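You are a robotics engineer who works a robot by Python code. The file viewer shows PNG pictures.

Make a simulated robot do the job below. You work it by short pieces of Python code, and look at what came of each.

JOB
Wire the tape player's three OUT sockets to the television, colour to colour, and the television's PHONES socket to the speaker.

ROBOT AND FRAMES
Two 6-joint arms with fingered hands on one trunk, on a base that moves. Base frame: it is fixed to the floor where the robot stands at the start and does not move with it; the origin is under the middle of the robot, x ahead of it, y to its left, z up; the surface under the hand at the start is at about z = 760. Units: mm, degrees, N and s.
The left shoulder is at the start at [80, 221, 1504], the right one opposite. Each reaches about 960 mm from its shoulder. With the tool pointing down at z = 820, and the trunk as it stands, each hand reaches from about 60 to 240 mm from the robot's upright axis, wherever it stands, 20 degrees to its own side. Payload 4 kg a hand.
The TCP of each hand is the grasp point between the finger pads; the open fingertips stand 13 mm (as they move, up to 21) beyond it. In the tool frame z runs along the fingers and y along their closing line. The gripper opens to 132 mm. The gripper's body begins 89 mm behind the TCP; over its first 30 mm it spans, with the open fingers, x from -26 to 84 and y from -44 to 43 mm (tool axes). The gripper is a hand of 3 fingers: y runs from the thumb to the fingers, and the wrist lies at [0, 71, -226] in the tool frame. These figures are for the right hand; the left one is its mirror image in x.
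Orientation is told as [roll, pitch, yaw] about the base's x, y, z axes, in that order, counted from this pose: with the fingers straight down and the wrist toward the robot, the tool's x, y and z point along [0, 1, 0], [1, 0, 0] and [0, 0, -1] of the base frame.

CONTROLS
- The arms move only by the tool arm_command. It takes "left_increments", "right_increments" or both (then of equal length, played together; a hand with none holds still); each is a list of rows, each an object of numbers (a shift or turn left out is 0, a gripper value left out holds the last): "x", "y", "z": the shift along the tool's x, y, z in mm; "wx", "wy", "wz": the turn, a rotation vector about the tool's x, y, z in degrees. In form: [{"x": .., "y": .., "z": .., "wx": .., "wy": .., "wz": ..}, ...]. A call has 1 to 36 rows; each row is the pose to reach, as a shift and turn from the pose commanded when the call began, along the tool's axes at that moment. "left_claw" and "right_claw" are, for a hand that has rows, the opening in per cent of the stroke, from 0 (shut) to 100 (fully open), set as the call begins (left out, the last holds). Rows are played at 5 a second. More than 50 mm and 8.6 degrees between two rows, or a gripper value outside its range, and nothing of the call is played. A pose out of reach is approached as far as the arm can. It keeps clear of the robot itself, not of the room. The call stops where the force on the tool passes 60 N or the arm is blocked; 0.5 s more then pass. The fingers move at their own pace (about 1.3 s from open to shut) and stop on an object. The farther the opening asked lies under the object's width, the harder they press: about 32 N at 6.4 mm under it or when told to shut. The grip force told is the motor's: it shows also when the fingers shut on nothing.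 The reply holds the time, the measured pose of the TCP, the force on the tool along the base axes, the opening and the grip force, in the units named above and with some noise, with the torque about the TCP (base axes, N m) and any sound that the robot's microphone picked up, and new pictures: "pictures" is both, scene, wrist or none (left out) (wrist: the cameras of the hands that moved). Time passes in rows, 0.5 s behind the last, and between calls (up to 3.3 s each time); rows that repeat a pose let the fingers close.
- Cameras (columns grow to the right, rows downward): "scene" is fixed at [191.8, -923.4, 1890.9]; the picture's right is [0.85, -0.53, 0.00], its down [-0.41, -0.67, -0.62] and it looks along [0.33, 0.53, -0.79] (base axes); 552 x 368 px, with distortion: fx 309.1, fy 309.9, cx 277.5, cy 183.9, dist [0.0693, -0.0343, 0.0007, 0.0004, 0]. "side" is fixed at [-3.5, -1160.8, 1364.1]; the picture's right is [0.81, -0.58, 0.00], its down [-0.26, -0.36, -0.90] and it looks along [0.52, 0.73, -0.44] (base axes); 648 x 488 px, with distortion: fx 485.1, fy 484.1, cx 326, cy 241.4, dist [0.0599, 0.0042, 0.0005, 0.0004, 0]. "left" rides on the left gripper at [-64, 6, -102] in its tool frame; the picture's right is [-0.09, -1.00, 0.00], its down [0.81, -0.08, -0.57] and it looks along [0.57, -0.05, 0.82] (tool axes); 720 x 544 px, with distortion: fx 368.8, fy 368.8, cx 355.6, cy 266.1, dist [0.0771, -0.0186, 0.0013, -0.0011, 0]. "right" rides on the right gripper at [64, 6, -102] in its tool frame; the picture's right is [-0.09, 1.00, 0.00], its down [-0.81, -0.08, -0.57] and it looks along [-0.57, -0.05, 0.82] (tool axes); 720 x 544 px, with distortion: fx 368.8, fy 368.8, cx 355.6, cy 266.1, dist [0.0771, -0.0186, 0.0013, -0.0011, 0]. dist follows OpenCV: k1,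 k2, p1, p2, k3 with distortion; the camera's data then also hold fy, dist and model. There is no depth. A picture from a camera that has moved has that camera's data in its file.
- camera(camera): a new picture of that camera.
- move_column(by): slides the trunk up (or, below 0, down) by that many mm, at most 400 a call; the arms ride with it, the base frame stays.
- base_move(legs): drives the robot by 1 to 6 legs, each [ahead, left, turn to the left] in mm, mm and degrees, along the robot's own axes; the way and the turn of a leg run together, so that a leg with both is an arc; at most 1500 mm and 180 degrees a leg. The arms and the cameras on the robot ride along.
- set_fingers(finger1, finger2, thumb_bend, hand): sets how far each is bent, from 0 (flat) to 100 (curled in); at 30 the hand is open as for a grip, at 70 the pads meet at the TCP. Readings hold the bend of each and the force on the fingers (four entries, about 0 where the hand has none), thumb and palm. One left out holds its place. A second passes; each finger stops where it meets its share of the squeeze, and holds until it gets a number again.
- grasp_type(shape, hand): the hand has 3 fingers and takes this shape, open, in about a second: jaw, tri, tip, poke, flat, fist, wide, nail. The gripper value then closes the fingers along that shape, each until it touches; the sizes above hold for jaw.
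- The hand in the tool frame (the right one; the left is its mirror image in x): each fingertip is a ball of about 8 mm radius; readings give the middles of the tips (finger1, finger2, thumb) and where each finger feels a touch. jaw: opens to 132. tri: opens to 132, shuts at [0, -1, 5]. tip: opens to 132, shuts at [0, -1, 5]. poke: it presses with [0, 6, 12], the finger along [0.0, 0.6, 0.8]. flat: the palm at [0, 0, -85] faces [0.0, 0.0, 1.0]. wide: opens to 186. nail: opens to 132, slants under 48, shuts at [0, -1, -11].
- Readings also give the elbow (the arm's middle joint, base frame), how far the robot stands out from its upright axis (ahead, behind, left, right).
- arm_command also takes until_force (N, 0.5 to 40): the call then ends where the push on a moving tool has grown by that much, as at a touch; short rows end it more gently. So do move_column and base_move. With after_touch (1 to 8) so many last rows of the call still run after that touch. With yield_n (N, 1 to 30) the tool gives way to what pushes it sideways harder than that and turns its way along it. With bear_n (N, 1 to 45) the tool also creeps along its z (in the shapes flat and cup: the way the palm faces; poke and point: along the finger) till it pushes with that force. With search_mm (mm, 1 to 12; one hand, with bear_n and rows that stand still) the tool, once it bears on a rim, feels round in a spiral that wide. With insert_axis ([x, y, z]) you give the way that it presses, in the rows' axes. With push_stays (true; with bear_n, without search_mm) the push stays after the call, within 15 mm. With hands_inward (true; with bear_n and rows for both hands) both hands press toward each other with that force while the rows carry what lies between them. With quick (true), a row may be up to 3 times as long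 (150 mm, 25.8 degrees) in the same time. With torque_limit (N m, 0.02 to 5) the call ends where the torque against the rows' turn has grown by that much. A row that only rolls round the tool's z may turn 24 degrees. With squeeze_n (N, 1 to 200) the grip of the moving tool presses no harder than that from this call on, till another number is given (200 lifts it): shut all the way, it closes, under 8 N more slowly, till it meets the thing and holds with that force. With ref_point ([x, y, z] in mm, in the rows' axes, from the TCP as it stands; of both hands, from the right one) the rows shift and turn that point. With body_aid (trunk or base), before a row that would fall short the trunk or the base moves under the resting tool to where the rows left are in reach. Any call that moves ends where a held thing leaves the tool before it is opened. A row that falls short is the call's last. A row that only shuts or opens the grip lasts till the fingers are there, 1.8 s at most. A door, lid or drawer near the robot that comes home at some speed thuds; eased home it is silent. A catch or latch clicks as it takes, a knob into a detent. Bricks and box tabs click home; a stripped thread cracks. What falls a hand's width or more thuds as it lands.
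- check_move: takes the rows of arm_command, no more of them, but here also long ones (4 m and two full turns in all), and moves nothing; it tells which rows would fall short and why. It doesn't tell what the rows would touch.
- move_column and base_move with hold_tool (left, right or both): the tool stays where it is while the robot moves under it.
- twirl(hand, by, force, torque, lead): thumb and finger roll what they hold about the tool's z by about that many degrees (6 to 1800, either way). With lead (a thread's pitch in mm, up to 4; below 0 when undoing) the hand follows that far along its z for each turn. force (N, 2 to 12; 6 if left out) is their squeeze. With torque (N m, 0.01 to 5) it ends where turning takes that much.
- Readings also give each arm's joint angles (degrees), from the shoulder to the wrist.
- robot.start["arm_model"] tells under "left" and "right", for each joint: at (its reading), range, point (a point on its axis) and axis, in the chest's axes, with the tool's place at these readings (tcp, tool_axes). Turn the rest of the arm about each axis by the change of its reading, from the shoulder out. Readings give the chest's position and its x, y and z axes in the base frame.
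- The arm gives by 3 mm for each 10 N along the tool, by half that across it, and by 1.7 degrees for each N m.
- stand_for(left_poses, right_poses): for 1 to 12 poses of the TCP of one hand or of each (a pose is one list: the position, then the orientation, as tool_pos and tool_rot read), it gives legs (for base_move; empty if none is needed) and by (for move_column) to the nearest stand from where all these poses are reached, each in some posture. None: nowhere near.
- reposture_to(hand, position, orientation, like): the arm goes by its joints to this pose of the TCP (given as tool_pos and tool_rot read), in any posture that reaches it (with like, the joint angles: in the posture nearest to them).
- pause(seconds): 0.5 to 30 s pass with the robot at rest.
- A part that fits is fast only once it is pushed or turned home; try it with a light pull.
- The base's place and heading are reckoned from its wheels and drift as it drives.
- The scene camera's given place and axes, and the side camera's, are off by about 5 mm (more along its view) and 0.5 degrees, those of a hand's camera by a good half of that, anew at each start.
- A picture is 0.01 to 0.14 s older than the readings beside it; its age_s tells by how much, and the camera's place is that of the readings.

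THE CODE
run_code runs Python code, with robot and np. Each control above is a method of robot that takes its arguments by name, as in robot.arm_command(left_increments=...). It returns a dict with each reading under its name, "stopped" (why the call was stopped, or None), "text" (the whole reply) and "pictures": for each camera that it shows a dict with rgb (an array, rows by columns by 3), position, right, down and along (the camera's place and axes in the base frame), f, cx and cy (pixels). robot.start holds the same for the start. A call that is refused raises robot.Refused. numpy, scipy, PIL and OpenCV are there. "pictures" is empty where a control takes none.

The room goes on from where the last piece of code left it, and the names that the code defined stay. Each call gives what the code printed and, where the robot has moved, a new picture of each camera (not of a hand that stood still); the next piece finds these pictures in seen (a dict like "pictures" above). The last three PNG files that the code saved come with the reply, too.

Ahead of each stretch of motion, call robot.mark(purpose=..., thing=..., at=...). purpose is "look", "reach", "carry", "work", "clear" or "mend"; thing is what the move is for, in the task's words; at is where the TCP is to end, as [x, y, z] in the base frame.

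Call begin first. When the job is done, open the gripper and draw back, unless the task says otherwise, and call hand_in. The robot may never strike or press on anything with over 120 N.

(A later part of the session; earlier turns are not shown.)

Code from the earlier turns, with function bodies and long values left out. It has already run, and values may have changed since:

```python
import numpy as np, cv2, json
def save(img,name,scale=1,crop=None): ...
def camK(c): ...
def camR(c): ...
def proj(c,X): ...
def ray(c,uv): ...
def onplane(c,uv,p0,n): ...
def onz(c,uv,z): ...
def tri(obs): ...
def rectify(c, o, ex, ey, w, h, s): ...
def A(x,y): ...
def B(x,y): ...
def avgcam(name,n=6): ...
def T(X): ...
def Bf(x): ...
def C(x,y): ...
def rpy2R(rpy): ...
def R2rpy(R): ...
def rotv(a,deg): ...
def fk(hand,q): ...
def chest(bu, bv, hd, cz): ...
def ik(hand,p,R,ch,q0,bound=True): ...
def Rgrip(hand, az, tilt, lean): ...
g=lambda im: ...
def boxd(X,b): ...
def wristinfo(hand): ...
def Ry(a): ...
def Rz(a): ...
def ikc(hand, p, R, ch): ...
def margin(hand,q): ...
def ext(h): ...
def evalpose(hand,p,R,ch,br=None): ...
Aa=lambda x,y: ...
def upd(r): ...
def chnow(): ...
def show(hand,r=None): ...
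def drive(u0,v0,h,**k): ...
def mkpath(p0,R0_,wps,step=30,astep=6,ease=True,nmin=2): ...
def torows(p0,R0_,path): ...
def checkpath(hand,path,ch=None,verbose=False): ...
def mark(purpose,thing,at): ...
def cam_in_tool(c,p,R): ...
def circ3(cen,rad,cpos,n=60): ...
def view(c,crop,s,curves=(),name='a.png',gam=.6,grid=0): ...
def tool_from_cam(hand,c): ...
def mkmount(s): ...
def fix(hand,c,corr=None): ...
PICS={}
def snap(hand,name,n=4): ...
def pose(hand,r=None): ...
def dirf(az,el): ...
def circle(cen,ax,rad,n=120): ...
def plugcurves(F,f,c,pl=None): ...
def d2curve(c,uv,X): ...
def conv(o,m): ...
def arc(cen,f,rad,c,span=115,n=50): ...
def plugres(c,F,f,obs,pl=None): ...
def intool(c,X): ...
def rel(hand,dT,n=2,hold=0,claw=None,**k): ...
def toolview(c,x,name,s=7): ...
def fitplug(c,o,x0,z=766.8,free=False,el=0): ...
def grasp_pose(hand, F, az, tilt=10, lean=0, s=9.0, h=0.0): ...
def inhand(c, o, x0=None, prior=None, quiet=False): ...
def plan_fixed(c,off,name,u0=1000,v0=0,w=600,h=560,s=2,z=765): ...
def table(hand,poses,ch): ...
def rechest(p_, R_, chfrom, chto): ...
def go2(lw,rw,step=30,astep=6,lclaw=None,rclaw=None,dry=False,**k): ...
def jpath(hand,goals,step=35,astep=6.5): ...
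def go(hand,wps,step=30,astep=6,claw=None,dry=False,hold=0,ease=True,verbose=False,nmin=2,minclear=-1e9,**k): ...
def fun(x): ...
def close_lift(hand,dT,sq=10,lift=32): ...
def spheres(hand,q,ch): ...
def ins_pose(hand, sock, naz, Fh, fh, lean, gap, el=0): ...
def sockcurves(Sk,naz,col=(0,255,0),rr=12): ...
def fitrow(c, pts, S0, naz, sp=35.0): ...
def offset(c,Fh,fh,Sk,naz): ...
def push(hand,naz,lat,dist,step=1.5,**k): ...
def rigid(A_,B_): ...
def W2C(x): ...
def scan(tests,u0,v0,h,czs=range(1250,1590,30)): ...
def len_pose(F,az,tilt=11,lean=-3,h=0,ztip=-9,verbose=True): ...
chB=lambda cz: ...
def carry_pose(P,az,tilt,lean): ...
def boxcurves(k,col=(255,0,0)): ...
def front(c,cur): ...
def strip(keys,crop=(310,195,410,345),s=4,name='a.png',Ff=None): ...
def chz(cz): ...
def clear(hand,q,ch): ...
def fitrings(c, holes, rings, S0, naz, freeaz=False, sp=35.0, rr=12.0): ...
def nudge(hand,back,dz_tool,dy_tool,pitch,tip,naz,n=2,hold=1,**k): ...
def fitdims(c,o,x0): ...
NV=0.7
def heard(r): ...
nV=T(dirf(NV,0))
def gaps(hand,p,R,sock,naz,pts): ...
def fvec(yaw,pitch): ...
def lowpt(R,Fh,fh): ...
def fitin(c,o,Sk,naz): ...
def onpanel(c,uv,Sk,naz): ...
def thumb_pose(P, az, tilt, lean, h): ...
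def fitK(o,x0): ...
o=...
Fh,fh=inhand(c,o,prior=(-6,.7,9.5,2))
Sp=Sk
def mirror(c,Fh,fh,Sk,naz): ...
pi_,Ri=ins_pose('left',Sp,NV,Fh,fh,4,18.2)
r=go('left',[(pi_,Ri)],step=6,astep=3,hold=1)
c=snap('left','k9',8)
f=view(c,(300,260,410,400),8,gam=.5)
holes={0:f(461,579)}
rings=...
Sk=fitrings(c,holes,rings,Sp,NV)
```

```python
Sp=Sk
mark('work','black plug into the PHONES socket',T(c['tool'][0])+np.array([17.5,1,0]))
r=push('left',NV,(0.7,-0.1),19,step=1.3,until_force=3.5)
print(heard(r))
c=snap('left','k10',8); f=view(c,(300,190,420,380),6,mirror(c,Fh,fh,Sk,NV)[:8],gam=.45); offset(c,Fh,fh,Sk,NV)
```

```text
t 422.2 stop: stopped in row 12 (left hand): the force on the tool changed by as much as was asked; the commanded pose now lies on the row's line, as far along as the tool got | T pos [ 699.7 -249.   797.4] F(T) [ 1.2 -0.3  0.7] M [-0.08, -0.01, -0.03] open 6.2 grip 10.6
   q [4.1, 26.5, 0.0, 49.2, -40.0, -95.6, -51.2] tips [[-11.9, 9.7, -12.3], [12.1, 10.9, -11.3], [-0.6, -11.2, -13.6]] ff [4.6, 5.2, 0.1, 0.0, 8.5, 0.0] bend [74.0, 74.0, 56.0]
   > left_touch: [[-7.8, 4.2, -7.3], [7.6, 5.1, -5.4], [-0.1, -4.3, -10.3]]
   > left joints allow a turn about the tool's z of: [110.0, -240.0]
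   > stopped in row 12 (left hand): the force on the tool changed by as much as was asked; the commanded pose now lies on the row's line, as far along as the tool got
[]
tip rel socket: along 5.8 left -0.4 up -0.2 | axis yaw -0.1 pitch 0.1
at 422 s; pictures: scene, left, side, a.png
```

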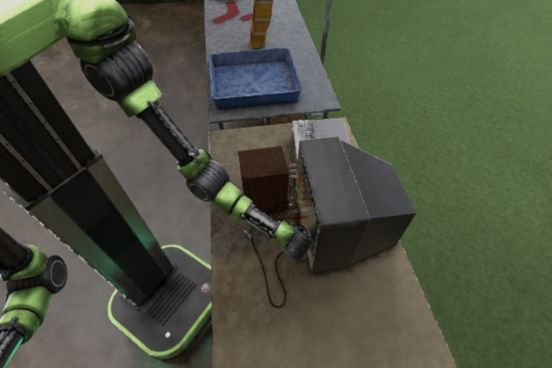

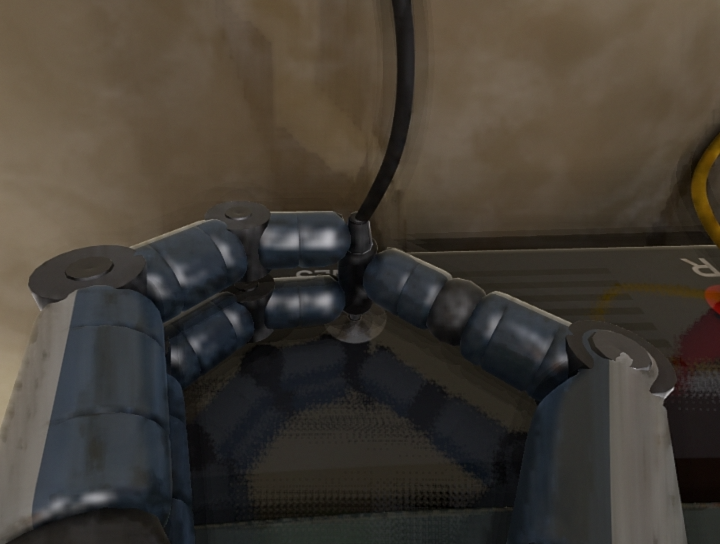

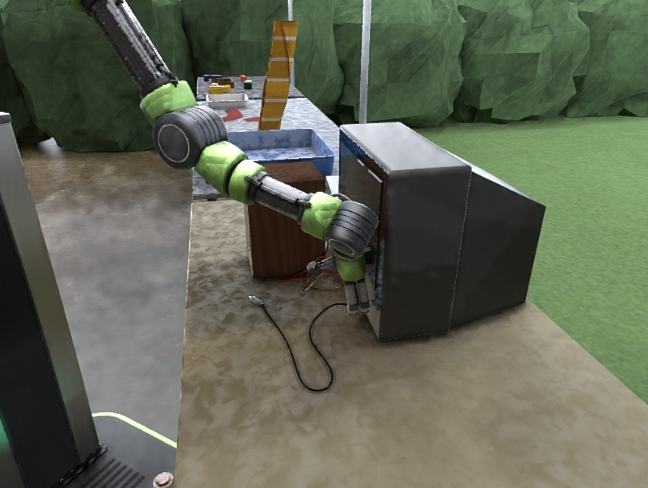

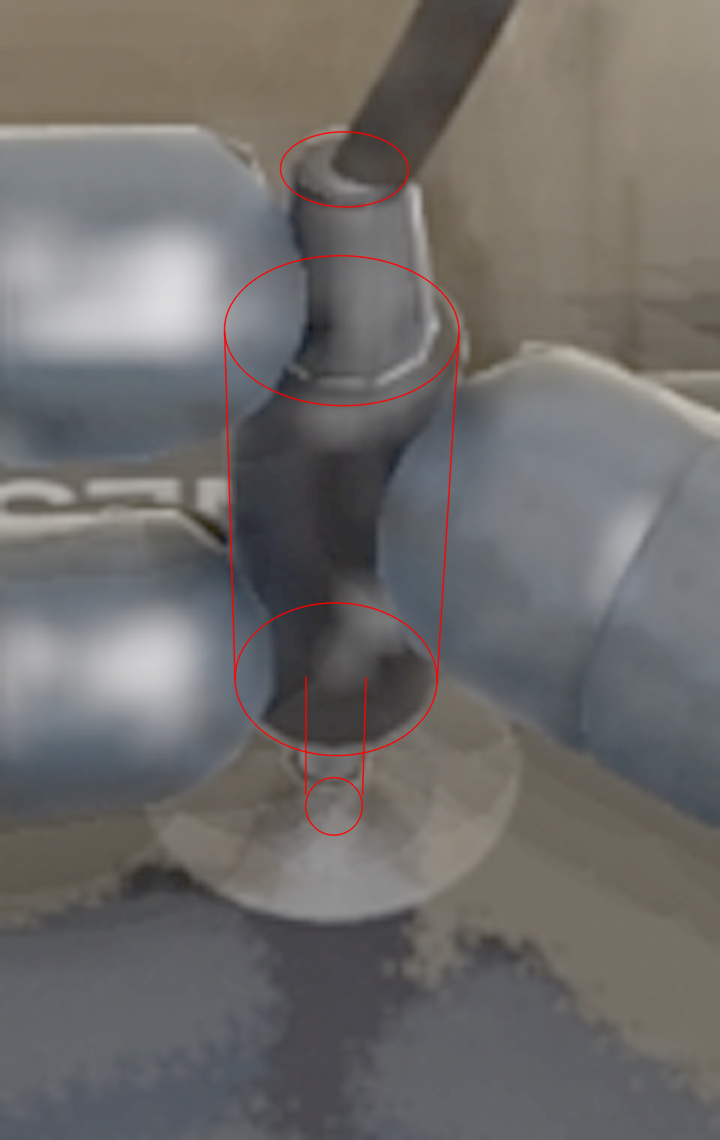

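```python
r=push('left',NV,(-0.45,0.0),21,step=1.3,until_force=15,squeeze_n=14)
print(heard(r))
c=snap('left','k11',6); strip(['k10','k11'],crop=(290,190,430,380),s=4,name='c.png'); offset(c,Fh,fh,Sk,NV)
```

```text
t 426.0 stop: stopped in row 17 (left hand): the force on the tool changed by as much as was asked; the commanded pose now lies on the row's line, as far along as the tool got | T pos [ 709.5 -249.4  797.9] F(T) [-4.3 -0.4  2.4] M [-0.02, -0.06, 0.03] open 5.0 grip 14.1
   q [4.7, 29.0, 0.0, 44.9, -40.1, -94.0, -50.9] tips [[-11.9, 9.7, -12.3], [12.1, 10.9, -11.3], [-0.6, -11.2, -13.6]] ff [7.0, 7.2, 0.1, 0.0, 12.5, 0.0] bend [74.0, 74.0, 56.0]
   > left_touch: [[-7.5, 5.8, -7.7], [8.2, 4.8, -4.3], [0.5, -4.5, -9.4]]
   > left joints allow a turn about the tool's z of: [110.0, -240.0]
   > heard: snap
   > stopped in row 17 (left hand): the force on the tool changed by as much as was asked; the commanded pose now lies on the row's line, as far along as the tool got
['heard: snap']
tip rel socket: along 15.0 left -1.2 up -0.3 | axis yaw -0.2 pitch -0.3
at 426 s; pictures: scene, left, side, c.png
```

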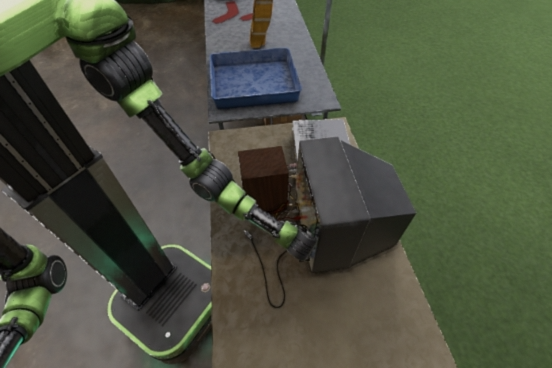

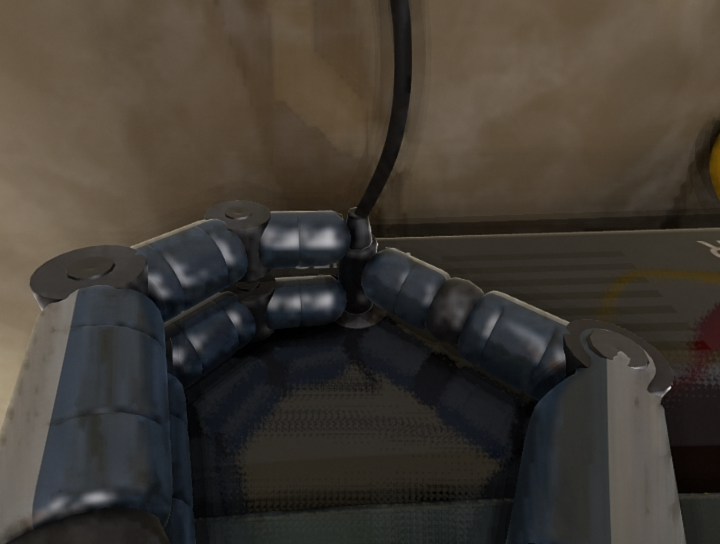

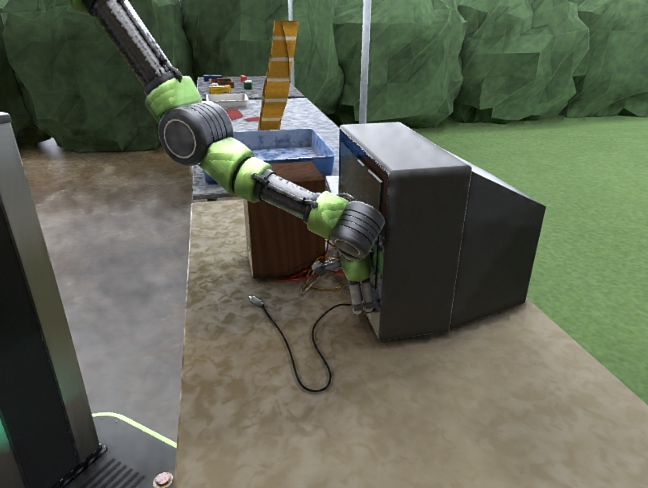

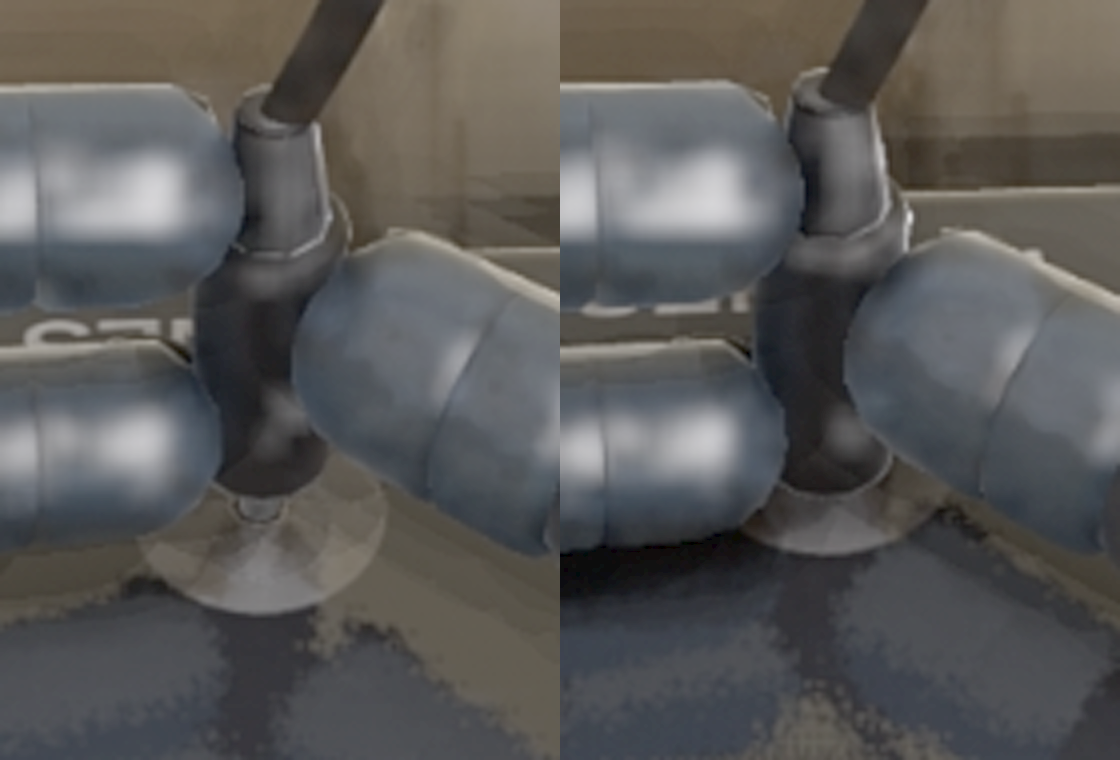

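```python
r=rel('left',-nV*4.6,n=3,hold=3)
print(heard(r), T(r['left_mean force']))
c=snap('left','k12',6); strip(['k11','k12'],crop=(310,250,410,350),s=7,name='c.png')
sd=avgcam('side',8)
plan_fixed(sd,(9.7,-14),'b.png',u0=760,v0=20,w=520,h=330,s=3,z=766)
for k in ('r1pre','r1pre2','r9pre2','r9lift','r1lift'): print(k)
view(PICS['r1pre'],(130,340,260,500),6,name='a.png',gam=.45)
```

```text
t 427.3 stop: None | T pos [ 708.3 -249.3  798.9] F(T) [ 5.  -0.6 -1.1] M [0.03, 0.03, 0.02] open 4.9 grip 14.1
   q [4.6, 28.2, 0.0, 46.3, -40.2, -94.5, -51.1] tips [[-11.9, 9.7, -12.3], [12.1, 10.9, -11.3], [-0.6, -11.2, -13.6]] ff [5.6, 7.2, 0.0, 0.0, 11.2, 0.0] bend [73.0, 74.0, 56.0]
   > left_mean force: [4.47, -2.73, 0.25]
   > left_touch: [[-8.3, 5.1, -5.4], [8.9, 5.2, -5.3], [-0.5, -5.1, -9.8]]
   > right_mean force: [-0.15, -0.01, -0.41]
   > left joints allow a turn about the tool's z of: [110.0, -240.0]
[] [ 5.2 -0.8  0.2]
r1pre
r1pre2
r9pre2
r9lift
r1lift
at 427 s; pictures: scene, side, c.png, b.png, a.png
```

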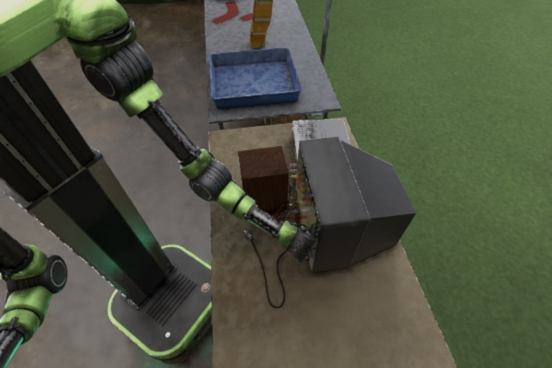

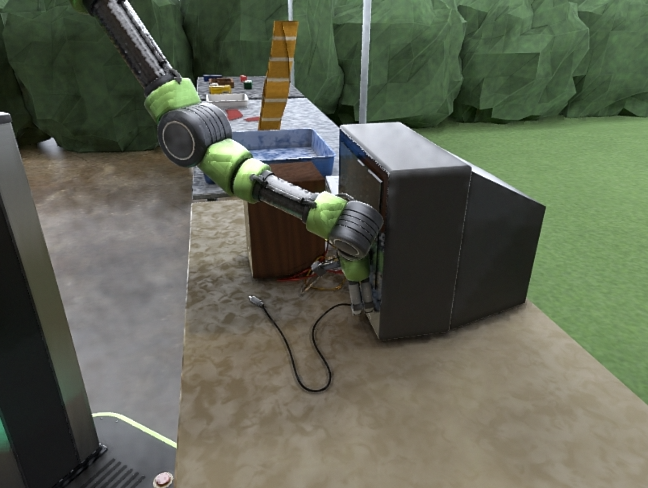

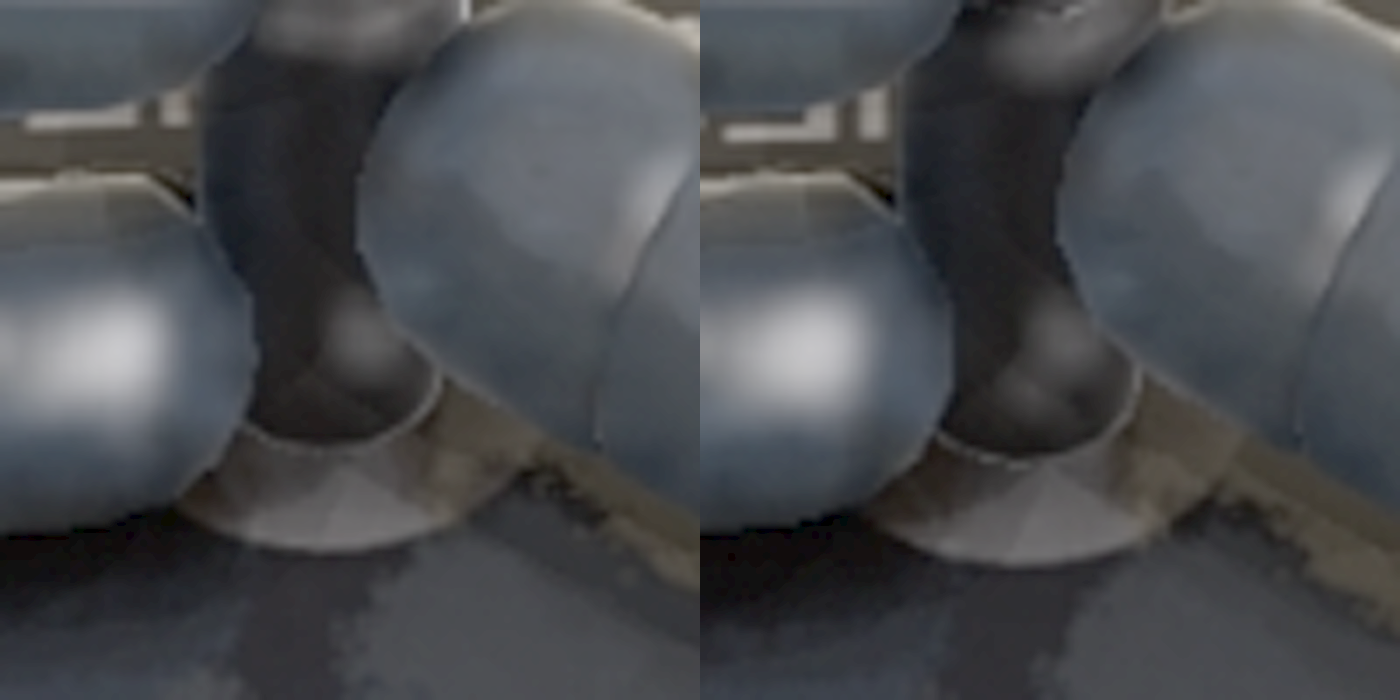

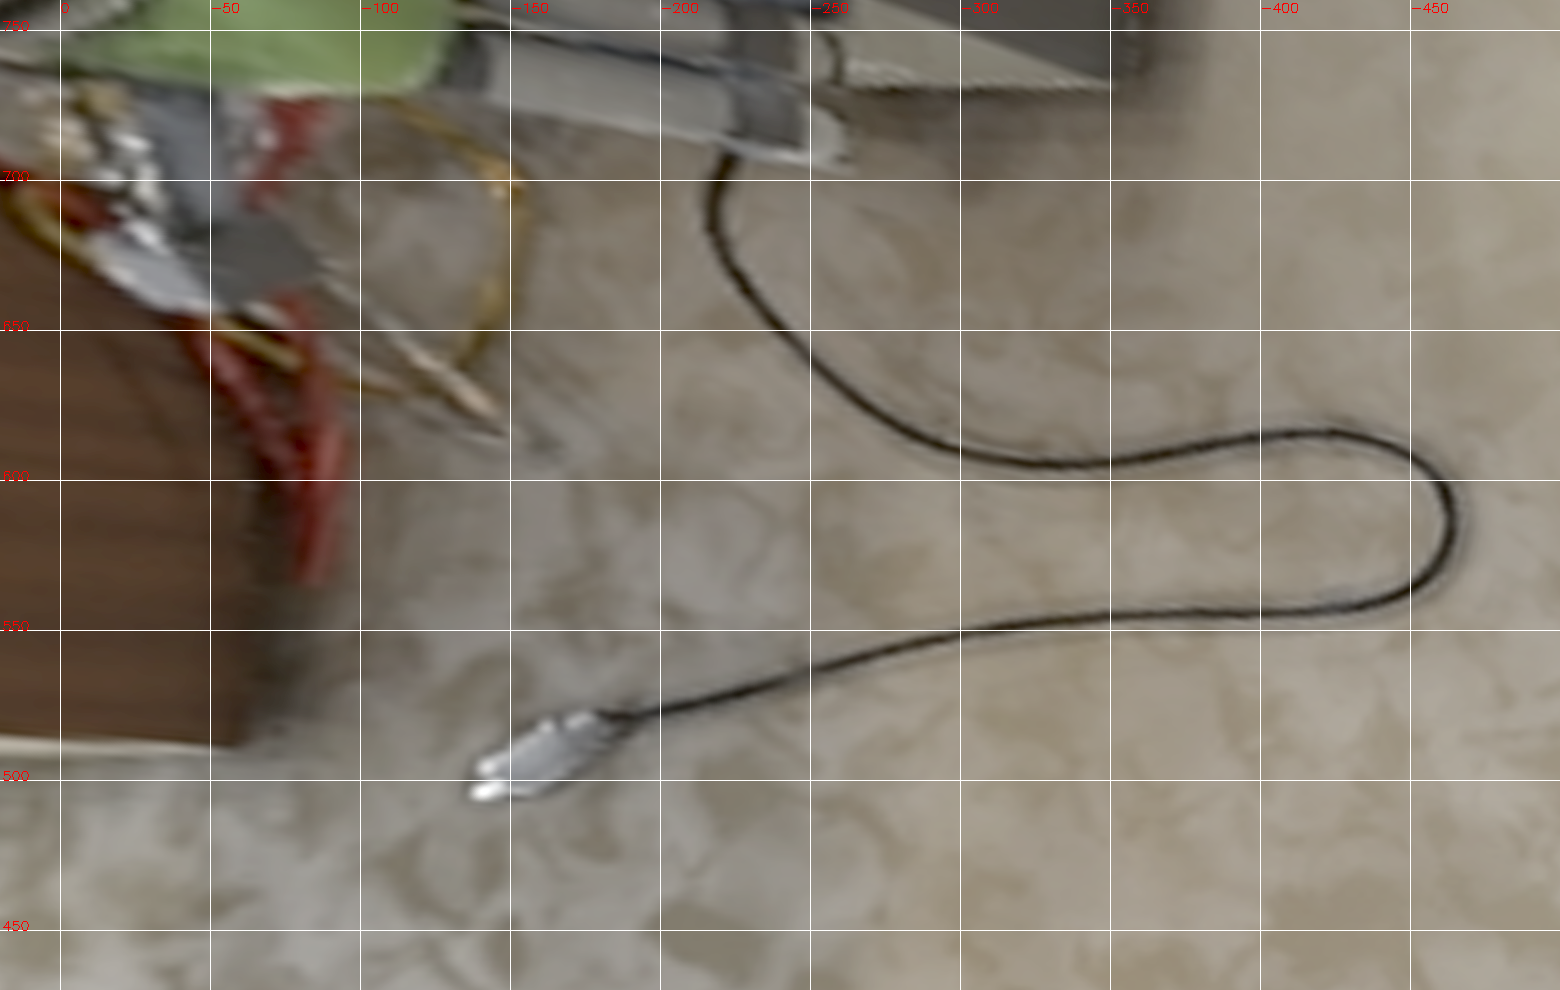

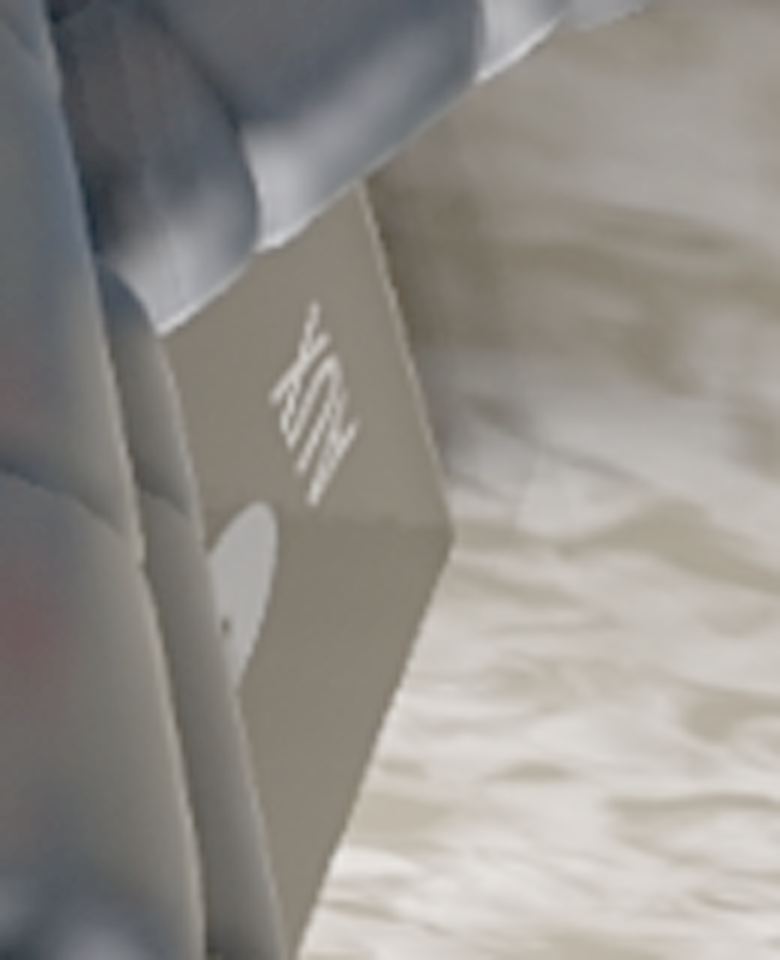

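```python
cc=PICS['r1pre']; ff=lambda x,y:(130+(x+.5)/6-.5,340+(y+.5)/6-.5)
a=T(onz(cc,ff(360,180),760.3))[0]; b=T(onz(cc,ff(455,535),760.3))[0]; print(a,b)
k=PICS['k5']; a2=T(onz(k,(393,392),760.3))[0]; a3=T(onz(k,(215,357),760.3))[0]; print('corner',a2,a3,'side az',np.degrees(np.arctan2(*(a3-a2)[[1,0]])))
k=PICS['k6']; print(T(onz(k,(393,413),760.3)),T(onz(k,(190,378),760.3)))
print('face az',np.degrees(np.arctan2(*(b-a)[[1,0]]))-90, np.degrees(np.arctan2(*(b-a2)[[1,0]]))-90)
NS=float(np.degrees(np.arctan2(*(b-a2)[[1,0]]))-90)
print('AUX',onpanel(cc,ff(227,628),a2,NS))
ch=chnow(); Fn=np.array([496,-124,766.3])
for cz in (1457,1490,1525,1560):
    ch_=(ch[0]*[1,1,0]+[0,0,cz],ch[1]); print(cz)
    pg,Rg=grasp_pose('left',Fn,117,9.5,-1.3,s=7.6); ps=[('g',pg,Rg),('g+25',pg+[0,0,25],Rg)]
    for ln in (-15,0,15):
        p_,R_=ins_pose('left',np.array([500,45,803.6]),NS,np.array([19.5,-1.6,-3]),fvec(-5,9),ln,0); ps.append(('aux%d'%ln,p_,R_))
    table('left',ps,ch_)
```

```text
[504.7  36.  760.3] [501.5 128.5 760.3]
corner [497.6 -24.7 760.3] [600.3 -21.7 760.3] side az 1.6694499520198542
[[496.3 -24.3 760.3]] [[607.7 -17.2 760.3]]
face az 1.9996914414144413 -1.4488977595487853
AUX [499.2  38.6 803.2]
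1457
   g [  20.5   -1.1    0.    80.9   24.  -111.8   53.5] m 3 D 595 (7.7, 'table', 'dip')
   g+25 [  20.5   -2.1    0.    86.3   24.8 -115.8   55.4] m -1 D 575 (32.8, 'table', 'dip')
   aux-15 [  56.2  -26.2    0.   110.1  -21.9  -67.6 -101.5] m 37 D 474 (1.0, 'spk', 'dip')
   aux0 [ 39.8 -27.1   0.  109.  -41.1 -73.4 -82.7] m 38 D 479 (1.2, 'spk', 'dip')
   aux15 [ 24.5 -25.1   0.  103.5 -55.6 -85.6 -69.7] m 29 D 504 (1.3, 'spk', 'dip')
1490
   g [  20.5    0.7    0.    73.    23.2 -106.3   50.9] m 9 D 622 (7.7, 'table', 'dip')
   g+25 [  20.5   -0.7    0.    79.1   23.8 -110.5   52.8] m 4 D 601 (32.7, 'table', 'dip')
   aux-15 [ 56.2 -24.9   0.  103.6 -22.8 -62.8 -99.3] m 41 D 504 (1.0, 'spk', 'dip')
   aux0 [ 39.7 -25.7   0.  102.4 -42.2 -69.6 -79.1] m 40 D 509 (1.2, 'spk', 'dip')
   aux15 [ 24.4 -23.3   0.   96.5 -56.1 -82.6 -65.4] m 32 D 535 (1.3, 'spk', 'dip')
1525
   g [ 20.5   3.5   0.   63.2  22.5 -99.9  48.1] m 15 D 650 (7.7, 'table', 'dip')
   g+25 [  20.5    1.4    0.    70.4   23.  -104.5   50.1] m 10 D 630 (32.7, 'table', 'dip')
   aux-15 [ 56.2 -23.    0.   96.2 -24.1 -57.7 -96.7] m 43 D 536 (1.1, 'spk', 'dip')
   aux0 [ 39.7 -23.6   0.   94.8 -43.8 -65.5 -75. ] m 42 D 542 (1.3, 'spk', 'dip')
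   aux15 [ 24.4 -20.9   0.   88.4 -56.8 -79.5 -60.6] m 35 D 567 (1.3, 'spk', 'dip')
1560
   g [ 20.5   7.7   0.   51.   22.2 -92.4  45.1] m 23 D 680 (7.7, 'table', 'dip')
   g+25 [ 20.5   4.6   0.   60.1  22.4 -97.9  47.3] m 17 D 659 (32.7, 'table', 'dip')
   aux-15 [ 56.2 -20.7   0.   88.2 -25.8 -52.5 -93.8] m 45 D 568 (1.1, 'spk', 'dip')
   aux0 [ 39.7 -21.1   0.   86.6 -45.8 -61.5 -70.5] m 45 D 574 (1.3, 'spk', 'dip')
   aux15 [ 24.4 -18.    0.   79.5 -57.9 -76.3 -55.5] m 39 D 600 (1.3, 'spk', 'dip')
at 427 s; pictures: none, as the robot has not moved
```

```python
mark('clear','black plug at PHONES',[672,-250,895])
r=rel('left',nV*2.4,n=1,hold=2,claw=17,squeeze_n=10)
p0,R0=pose('left'); pT=T(p0); zt=T(R0[:,2])
w1=[(pT-zt*18-nV*9,R0),(np.array([668,-250,835]),Rgrip('left',6,9,-2))]
r=go('left',w1,step=15,astep=6)
r=upd(robot.move_column(by=58)); print(r['chest position'])
c=snap('left','k13'); view(c,(200,100,720,330),3,gam=.5)
pg,Rg=grasp_pose('left',Fn,117,9.5,-1.3,s=7.6)
w2=[(np.array([610,-228,880]),Rgrip('left',36,9,-17)),(np.array([545,-180,845]),Rgrip('left',80,6,-22)),(pg+[6,-7,38],Rgrip('left',110,8,-9)),(pg+[0,0,16],Rg)]
go('left',w2,step=30,astep=7.5,dry=True,verbose=True)
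```

```text
t 428.5 stop: None | T pos [ 707.4 -249.3  796. ] F(T) [-0.6 -0.1 -0.1] M [-0.01, -0.0, 0.04] open 21.9 grip 0.0
   q [4.6, 28.6, 0.0, 45.5, -40.1, -94.3, -51.0] tips [[-11.5, 19.2, -11.3], [12.1, 18.5, -10.0], [0.8, -20.3, -11.5]] ff [0.1, 0.1, 0.0, 0.1, 0.0, 0.0] bend [69.0, 69.0, 48.0]
   > left_mean force: [0.29, -0.31, 0.4]
   > right_mean force: [-0.13, -0.12, 0.29]
   > left joints allow a turn about the tool's z of: [110.0, -240.0]
path n 6 margin 8.3 Dmax 690 clear (1.4, 'tv', 'dip') maxdq 5.5 end q [   3.9   19.1    0.    67.6  -33.9 -106.7  -47.7]
t 430.3 stop: None | T pos [ 668.7 -248.9  835.6] F(T) [-0.5  0.5 -0.8] M [-0.02, 0.01, -0.03] open 22.0 grip 0.1
   q [4.0, 18.0, 0.0, 69.7, -33.8, -106.8, -48.0] tips [[-11.5, 19.2, -11.3], [12.1, 18.5, -10.0], [0.8, -20.3, -11.5]] ff [0.0, 0.0, 0.1, 0.0, 0.1, 0.1] bend [69.0, 69.0, 48.0]
   > left joints allow a turn about the tool's z of: [120.0, -20.0]
[-16.6, -138.1, 1516.4]
0 [ 661.1 -248.2  891.7] [   4.1   17.6    0.    69.9  -32.  -107.4  -44.6] 631 (39.1, 'tv', 'dip')
1 [ 648.8 -244.6  889.8] [   4.5   14.9    0.    73.8  -28.3 -109.1  -38.8] 619 (48.3, 'tv', 'knuckle')
2 [ 636.8 -240.3  887.4] [   5.    12.1    0.    77.5  -24.4 -110.1  -32.7] 607 (56.8, 'tv', 'knuckle')
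3 [ 625.2 -235.5  884.5] [   5.5    9.3    0.    81.   -20.5 -110.5  -26.5] 595 (65.4, 'tv', 'knuckle')
4 [ 613.9 -230.1  881.2] [   6.2    6.4    0.    84.2  -16.5 -110.3  -20.2] 583 (74.3, 'tv', 'knuckle')
5 [ 603.1 -224.   877.6] [   6.4    4.2    0.    86.4  -13.3 -110.5  -13.2] 575 (82.8, 'tv', 'knuckle')
6 [ 592.1 -217.   873.3] [   6.4    2.3    0.    87.9  -10.3 -110.7   -5.9] 569 (91.6, 'tv', 'knuckle')
7 [ 581.2 -209.3  868.3] [   6.5    0.4    0.    89.2   -7.3 -110.3    1.3] 564 (100.8, 'tv', 'knuckle')
8 [ 570.5 -201.3  862.7] [   6.8   -1.5    0.    90.4   -4.4 -109.5    8.4] 560 (104.6, 'table', 'thumbdip')
9 [ 560.4 -193.2  856.5] [   7.1   -3.3    0.    91.3   -1.5 -108.1   15.3] 556 (97.9, 'table', 'thumbdip')
10 [ 551.  -185.3  849.9] [   7.4   -5.     0.    91.9    1.2 -106.2   22. ] 553 (90.8, 'table', 'thumbdip')
11 [ 542.5 -177.8  842.8] [   8.    -5.9    0.    91.7    3.9 -105.    28.1] 554 (84.0, 'table', 'thumbdip')
12 [ 534.4 -170.3  834.7] [   9.3   -5.4    0.    89.9    7.  -105.6   33.3] 561 (77.8, 'table', 'thumbdip')
13 [ 526.6 -162.8  825.5] [  10.9   -4.9    0.    87.8   10.1 -105.8   38.1] 570 (70.5, 'table', 'thumbdip')
14 [ 519.6 -155.7  815.3] [  12.6   -4.2    0.    85.2   13.1 -105.5   42.6] 580 (62.0, 'table', 'thumbdip')
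15 [ 513.5 -149.4  804.3] [  14.5   -3.2    0.    82.    16.1 -104.7   46.8] 591 (52.6, 'table', 'thumbdip')
16 [ 508.6 -144.   792. ] [  16.9   -1.5    0.    77.5   19.3 -104.4   49.4] 607 (42.7, 'table', 'thumbdip')
17 [ 505.8 -140.7  781.1] [  19.2    0.7    0.    72.5   21.9 -104.4   50. ] 623 (30.3, 'table', 'dip')
18 [ 504.7 -139.3  775.8] [  20.3    1.8    0.    69.8   23.  -104.3   50.2] 632 (23.7, 'table', 'dip')
path n 19 margin 4.3 Dmax 632 clear (23.7, 'table', 'dip') maxdq 7.3 end q [  20.3    1.8    0.    69.8   23.  -104.3   50.2]
at 431 s; pictures: scene, right, left, side, a.png
```

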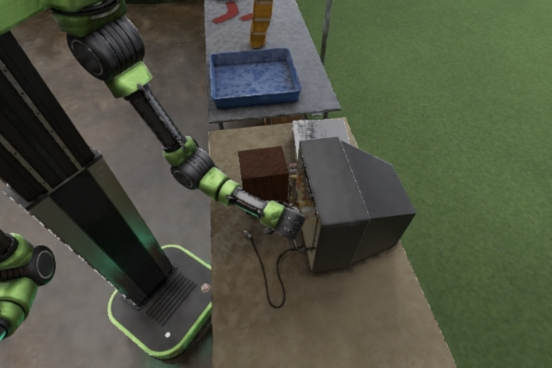

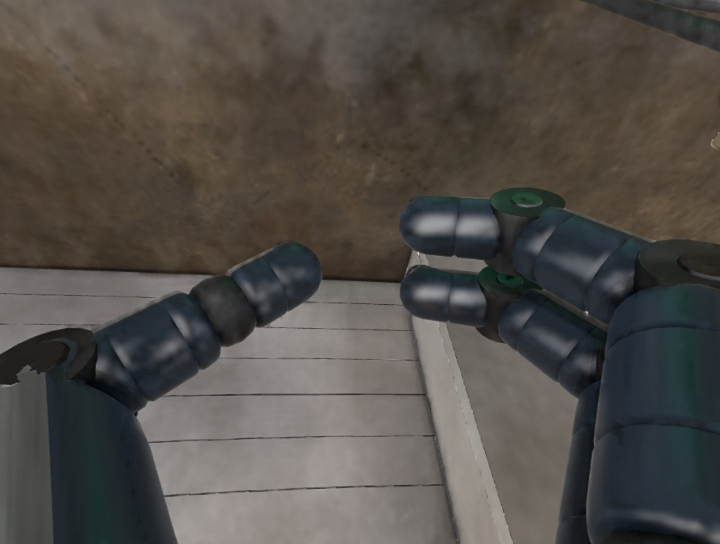

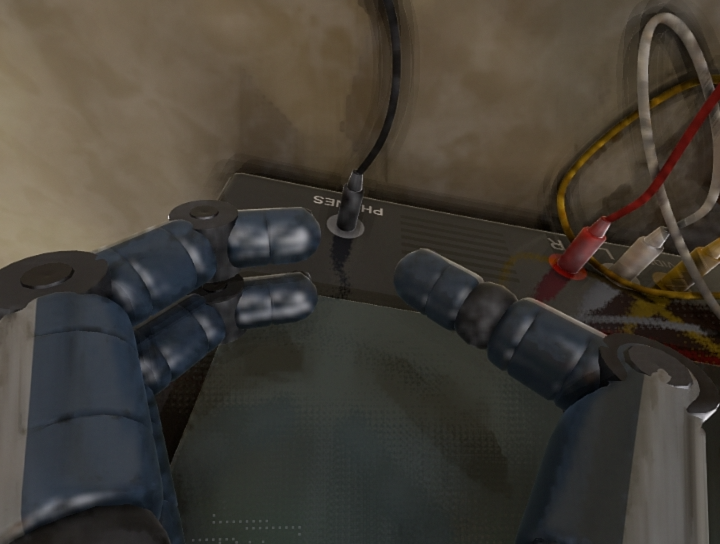

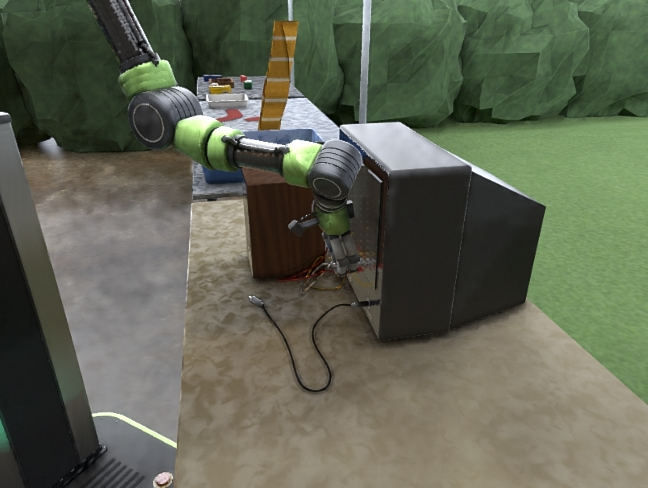

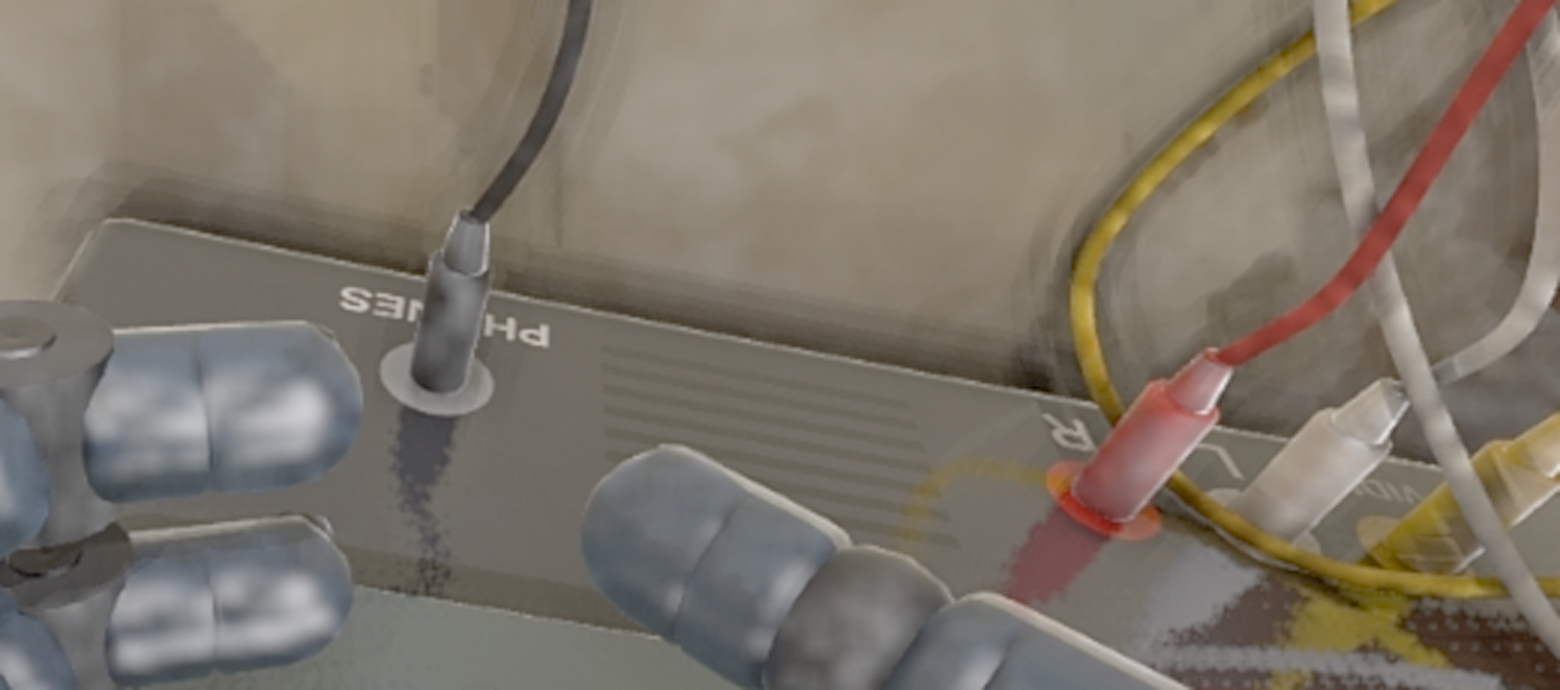

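```python
mark('reach','black plug (speaker end)',pg)
r=go('left',w2,step=30,astep=7.5,hold=1,minclear=10)
c=snap('left','k14',5); f=view(c,(270,150,450,340),6,plugcurves(Bf(Fn),dirf(122,0),c),gam=.5)
```

```text
path n 19 margin 4.3 Dmax 632 clear (23.7, 'table', 'dip') maxdq 7.3 end q [  20.3    1.8    0.    69.8   23.  -104.3   50.2]
t 435.7 stop: None | T pos [ 504.2 -138.6  777.9] F(T) [ 0.3 -0.6  0.8] M [0.03, -0.03, 0.02] open 22.0 grip 0.0
   q [20.7, 0.9, 0.0, 71.7, 22.8, -105.2, 50.4] tips [[-11.5, 19.2, -11.3], [12.1, 18.5, -10.0], [0.8, -20.3, -11.5]] ff [0.0, 0.1, 0.0, 0.0, 0.0, 0.0] bend [69.0, 69.0, 48.0]
   > left joints allow a turn about the tool's z of: [30.0, -110.0]
at 436 s; pictures: scene, left, side, a.png
```

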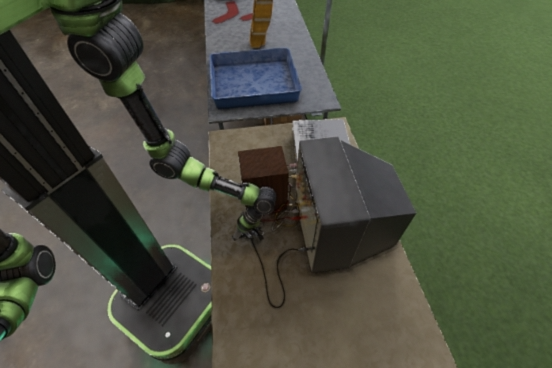

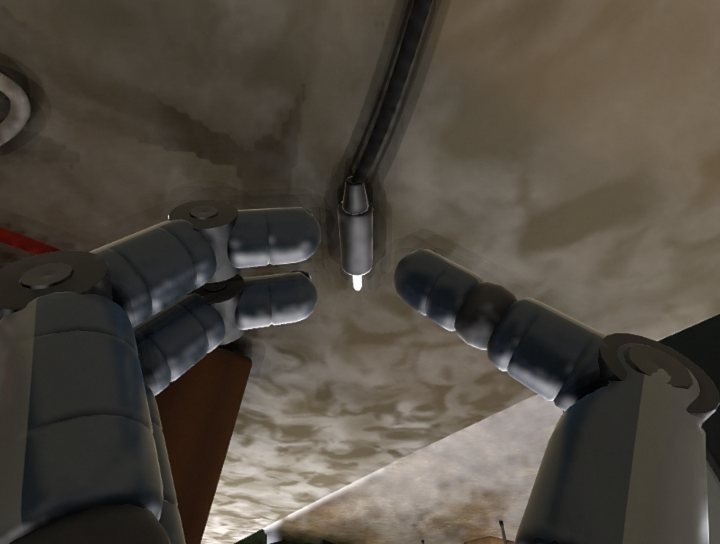

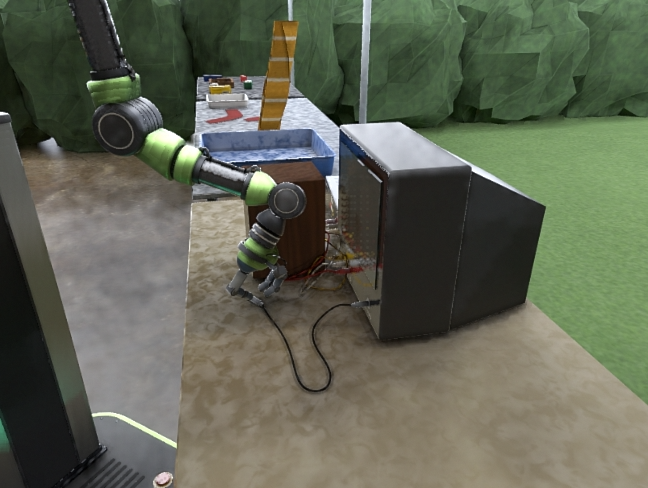

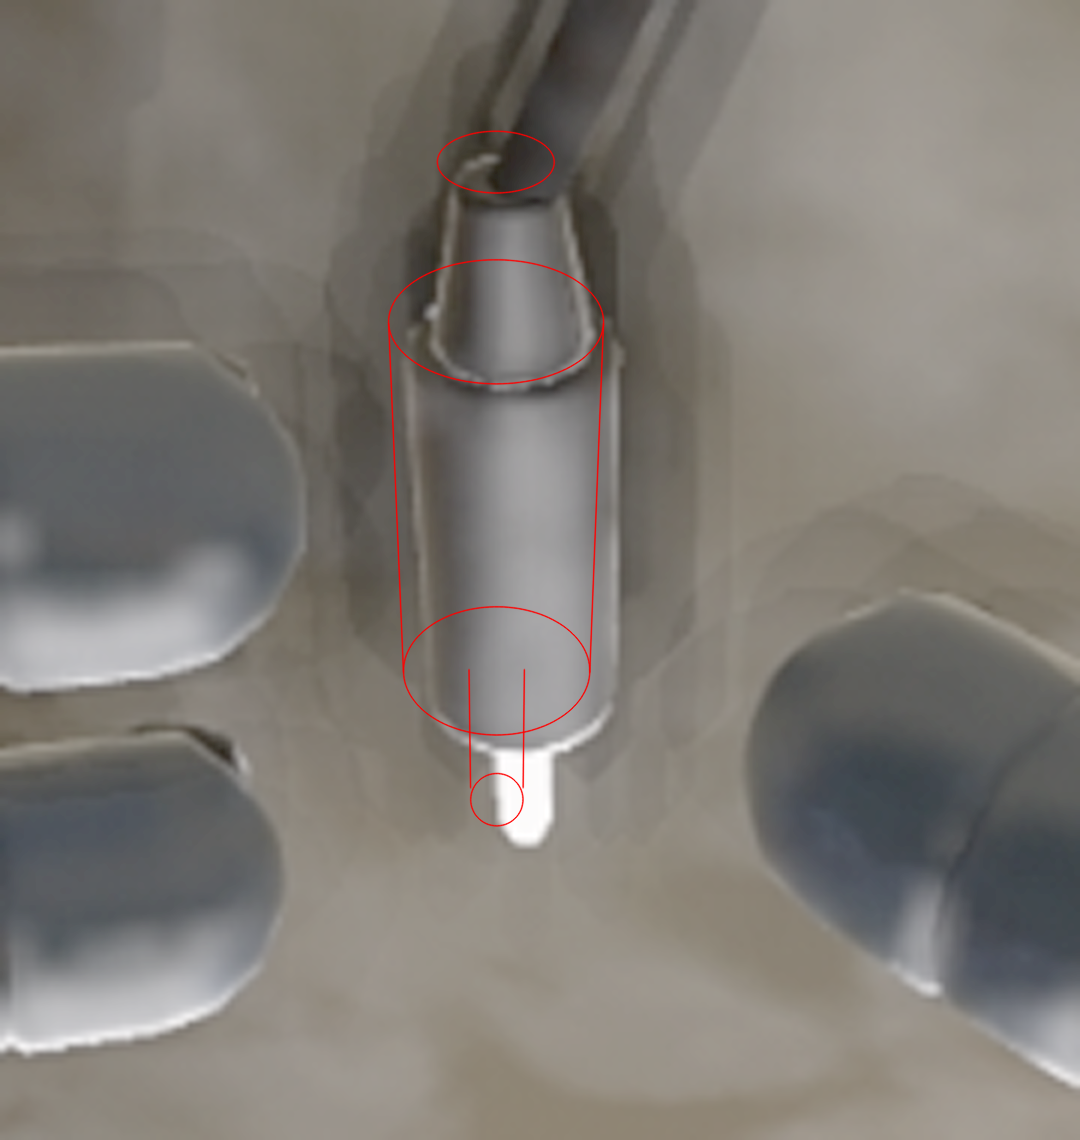

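```python
o={'S':[f(405,370),f(415,520),f(427,680),f(620,370),f(619,520),f(616,680)],'F':[f(445,728),f(490,750),f(560,750),f(600,722)],'T':[f(526,848),f(499,828),f(552,826)],'E':[f(480,203),f(530,204)],'PS':[f(494,775),f(554,775)]}
Fn,azn,_=fitplug(c,o,[495,-123,123],z=766.4)
pg,Rg=grasp_pose('left',Fn,azn-5.5,9.5,-1.3,s=7.8)
r=go('left',[(pg+[0,0,3.5],Rg)],step=8,astep=5,hold=1)
c=snap('left','k15',5); strip(['w1pre2','r1pre2','k6','k15'],crop=(310,195,410,345),s=4,name='c.png'); print(pg,T(c['tool'][0]))
```

```text
plug F [ 493.9 -123.8  766.4] az 123.5 el 0.0 maxres 1.40
path n 2 margin 11.7 Dmax 641 clear (11.2, 'table', 'dip') maxdq 2.9 end q [  20.4    2.5    0.    66.7   23.3 -101.7   50.1]
t 436.7 stop: None | T pos [ 503.6 -138.6  762.2] F(T) [-0.8  0.   1. ] M [0.0, 0.0, -0.02] open 22.0 grip 0.2
   q [20.8, 2.2, 0.0, 67.2, 22.9, -102.0, 50.1] tips [[-11.5, 19.2, -11.3], [12.1, 18.5, -10.0], [0.8, -20.3, -11.5]] ff [0.0, 0.1, 0.0, 0.0, 0.0, 0.0] bend [69.0, 69.0, 48.0]
   > left joints allow a turn about the tool's z of: [230.0, -110.0]
[ 503.  -139.1  759.8] [ 503.5 -139.8  763.2]
at 437 s; pictures: scene, left, side, c.png
```

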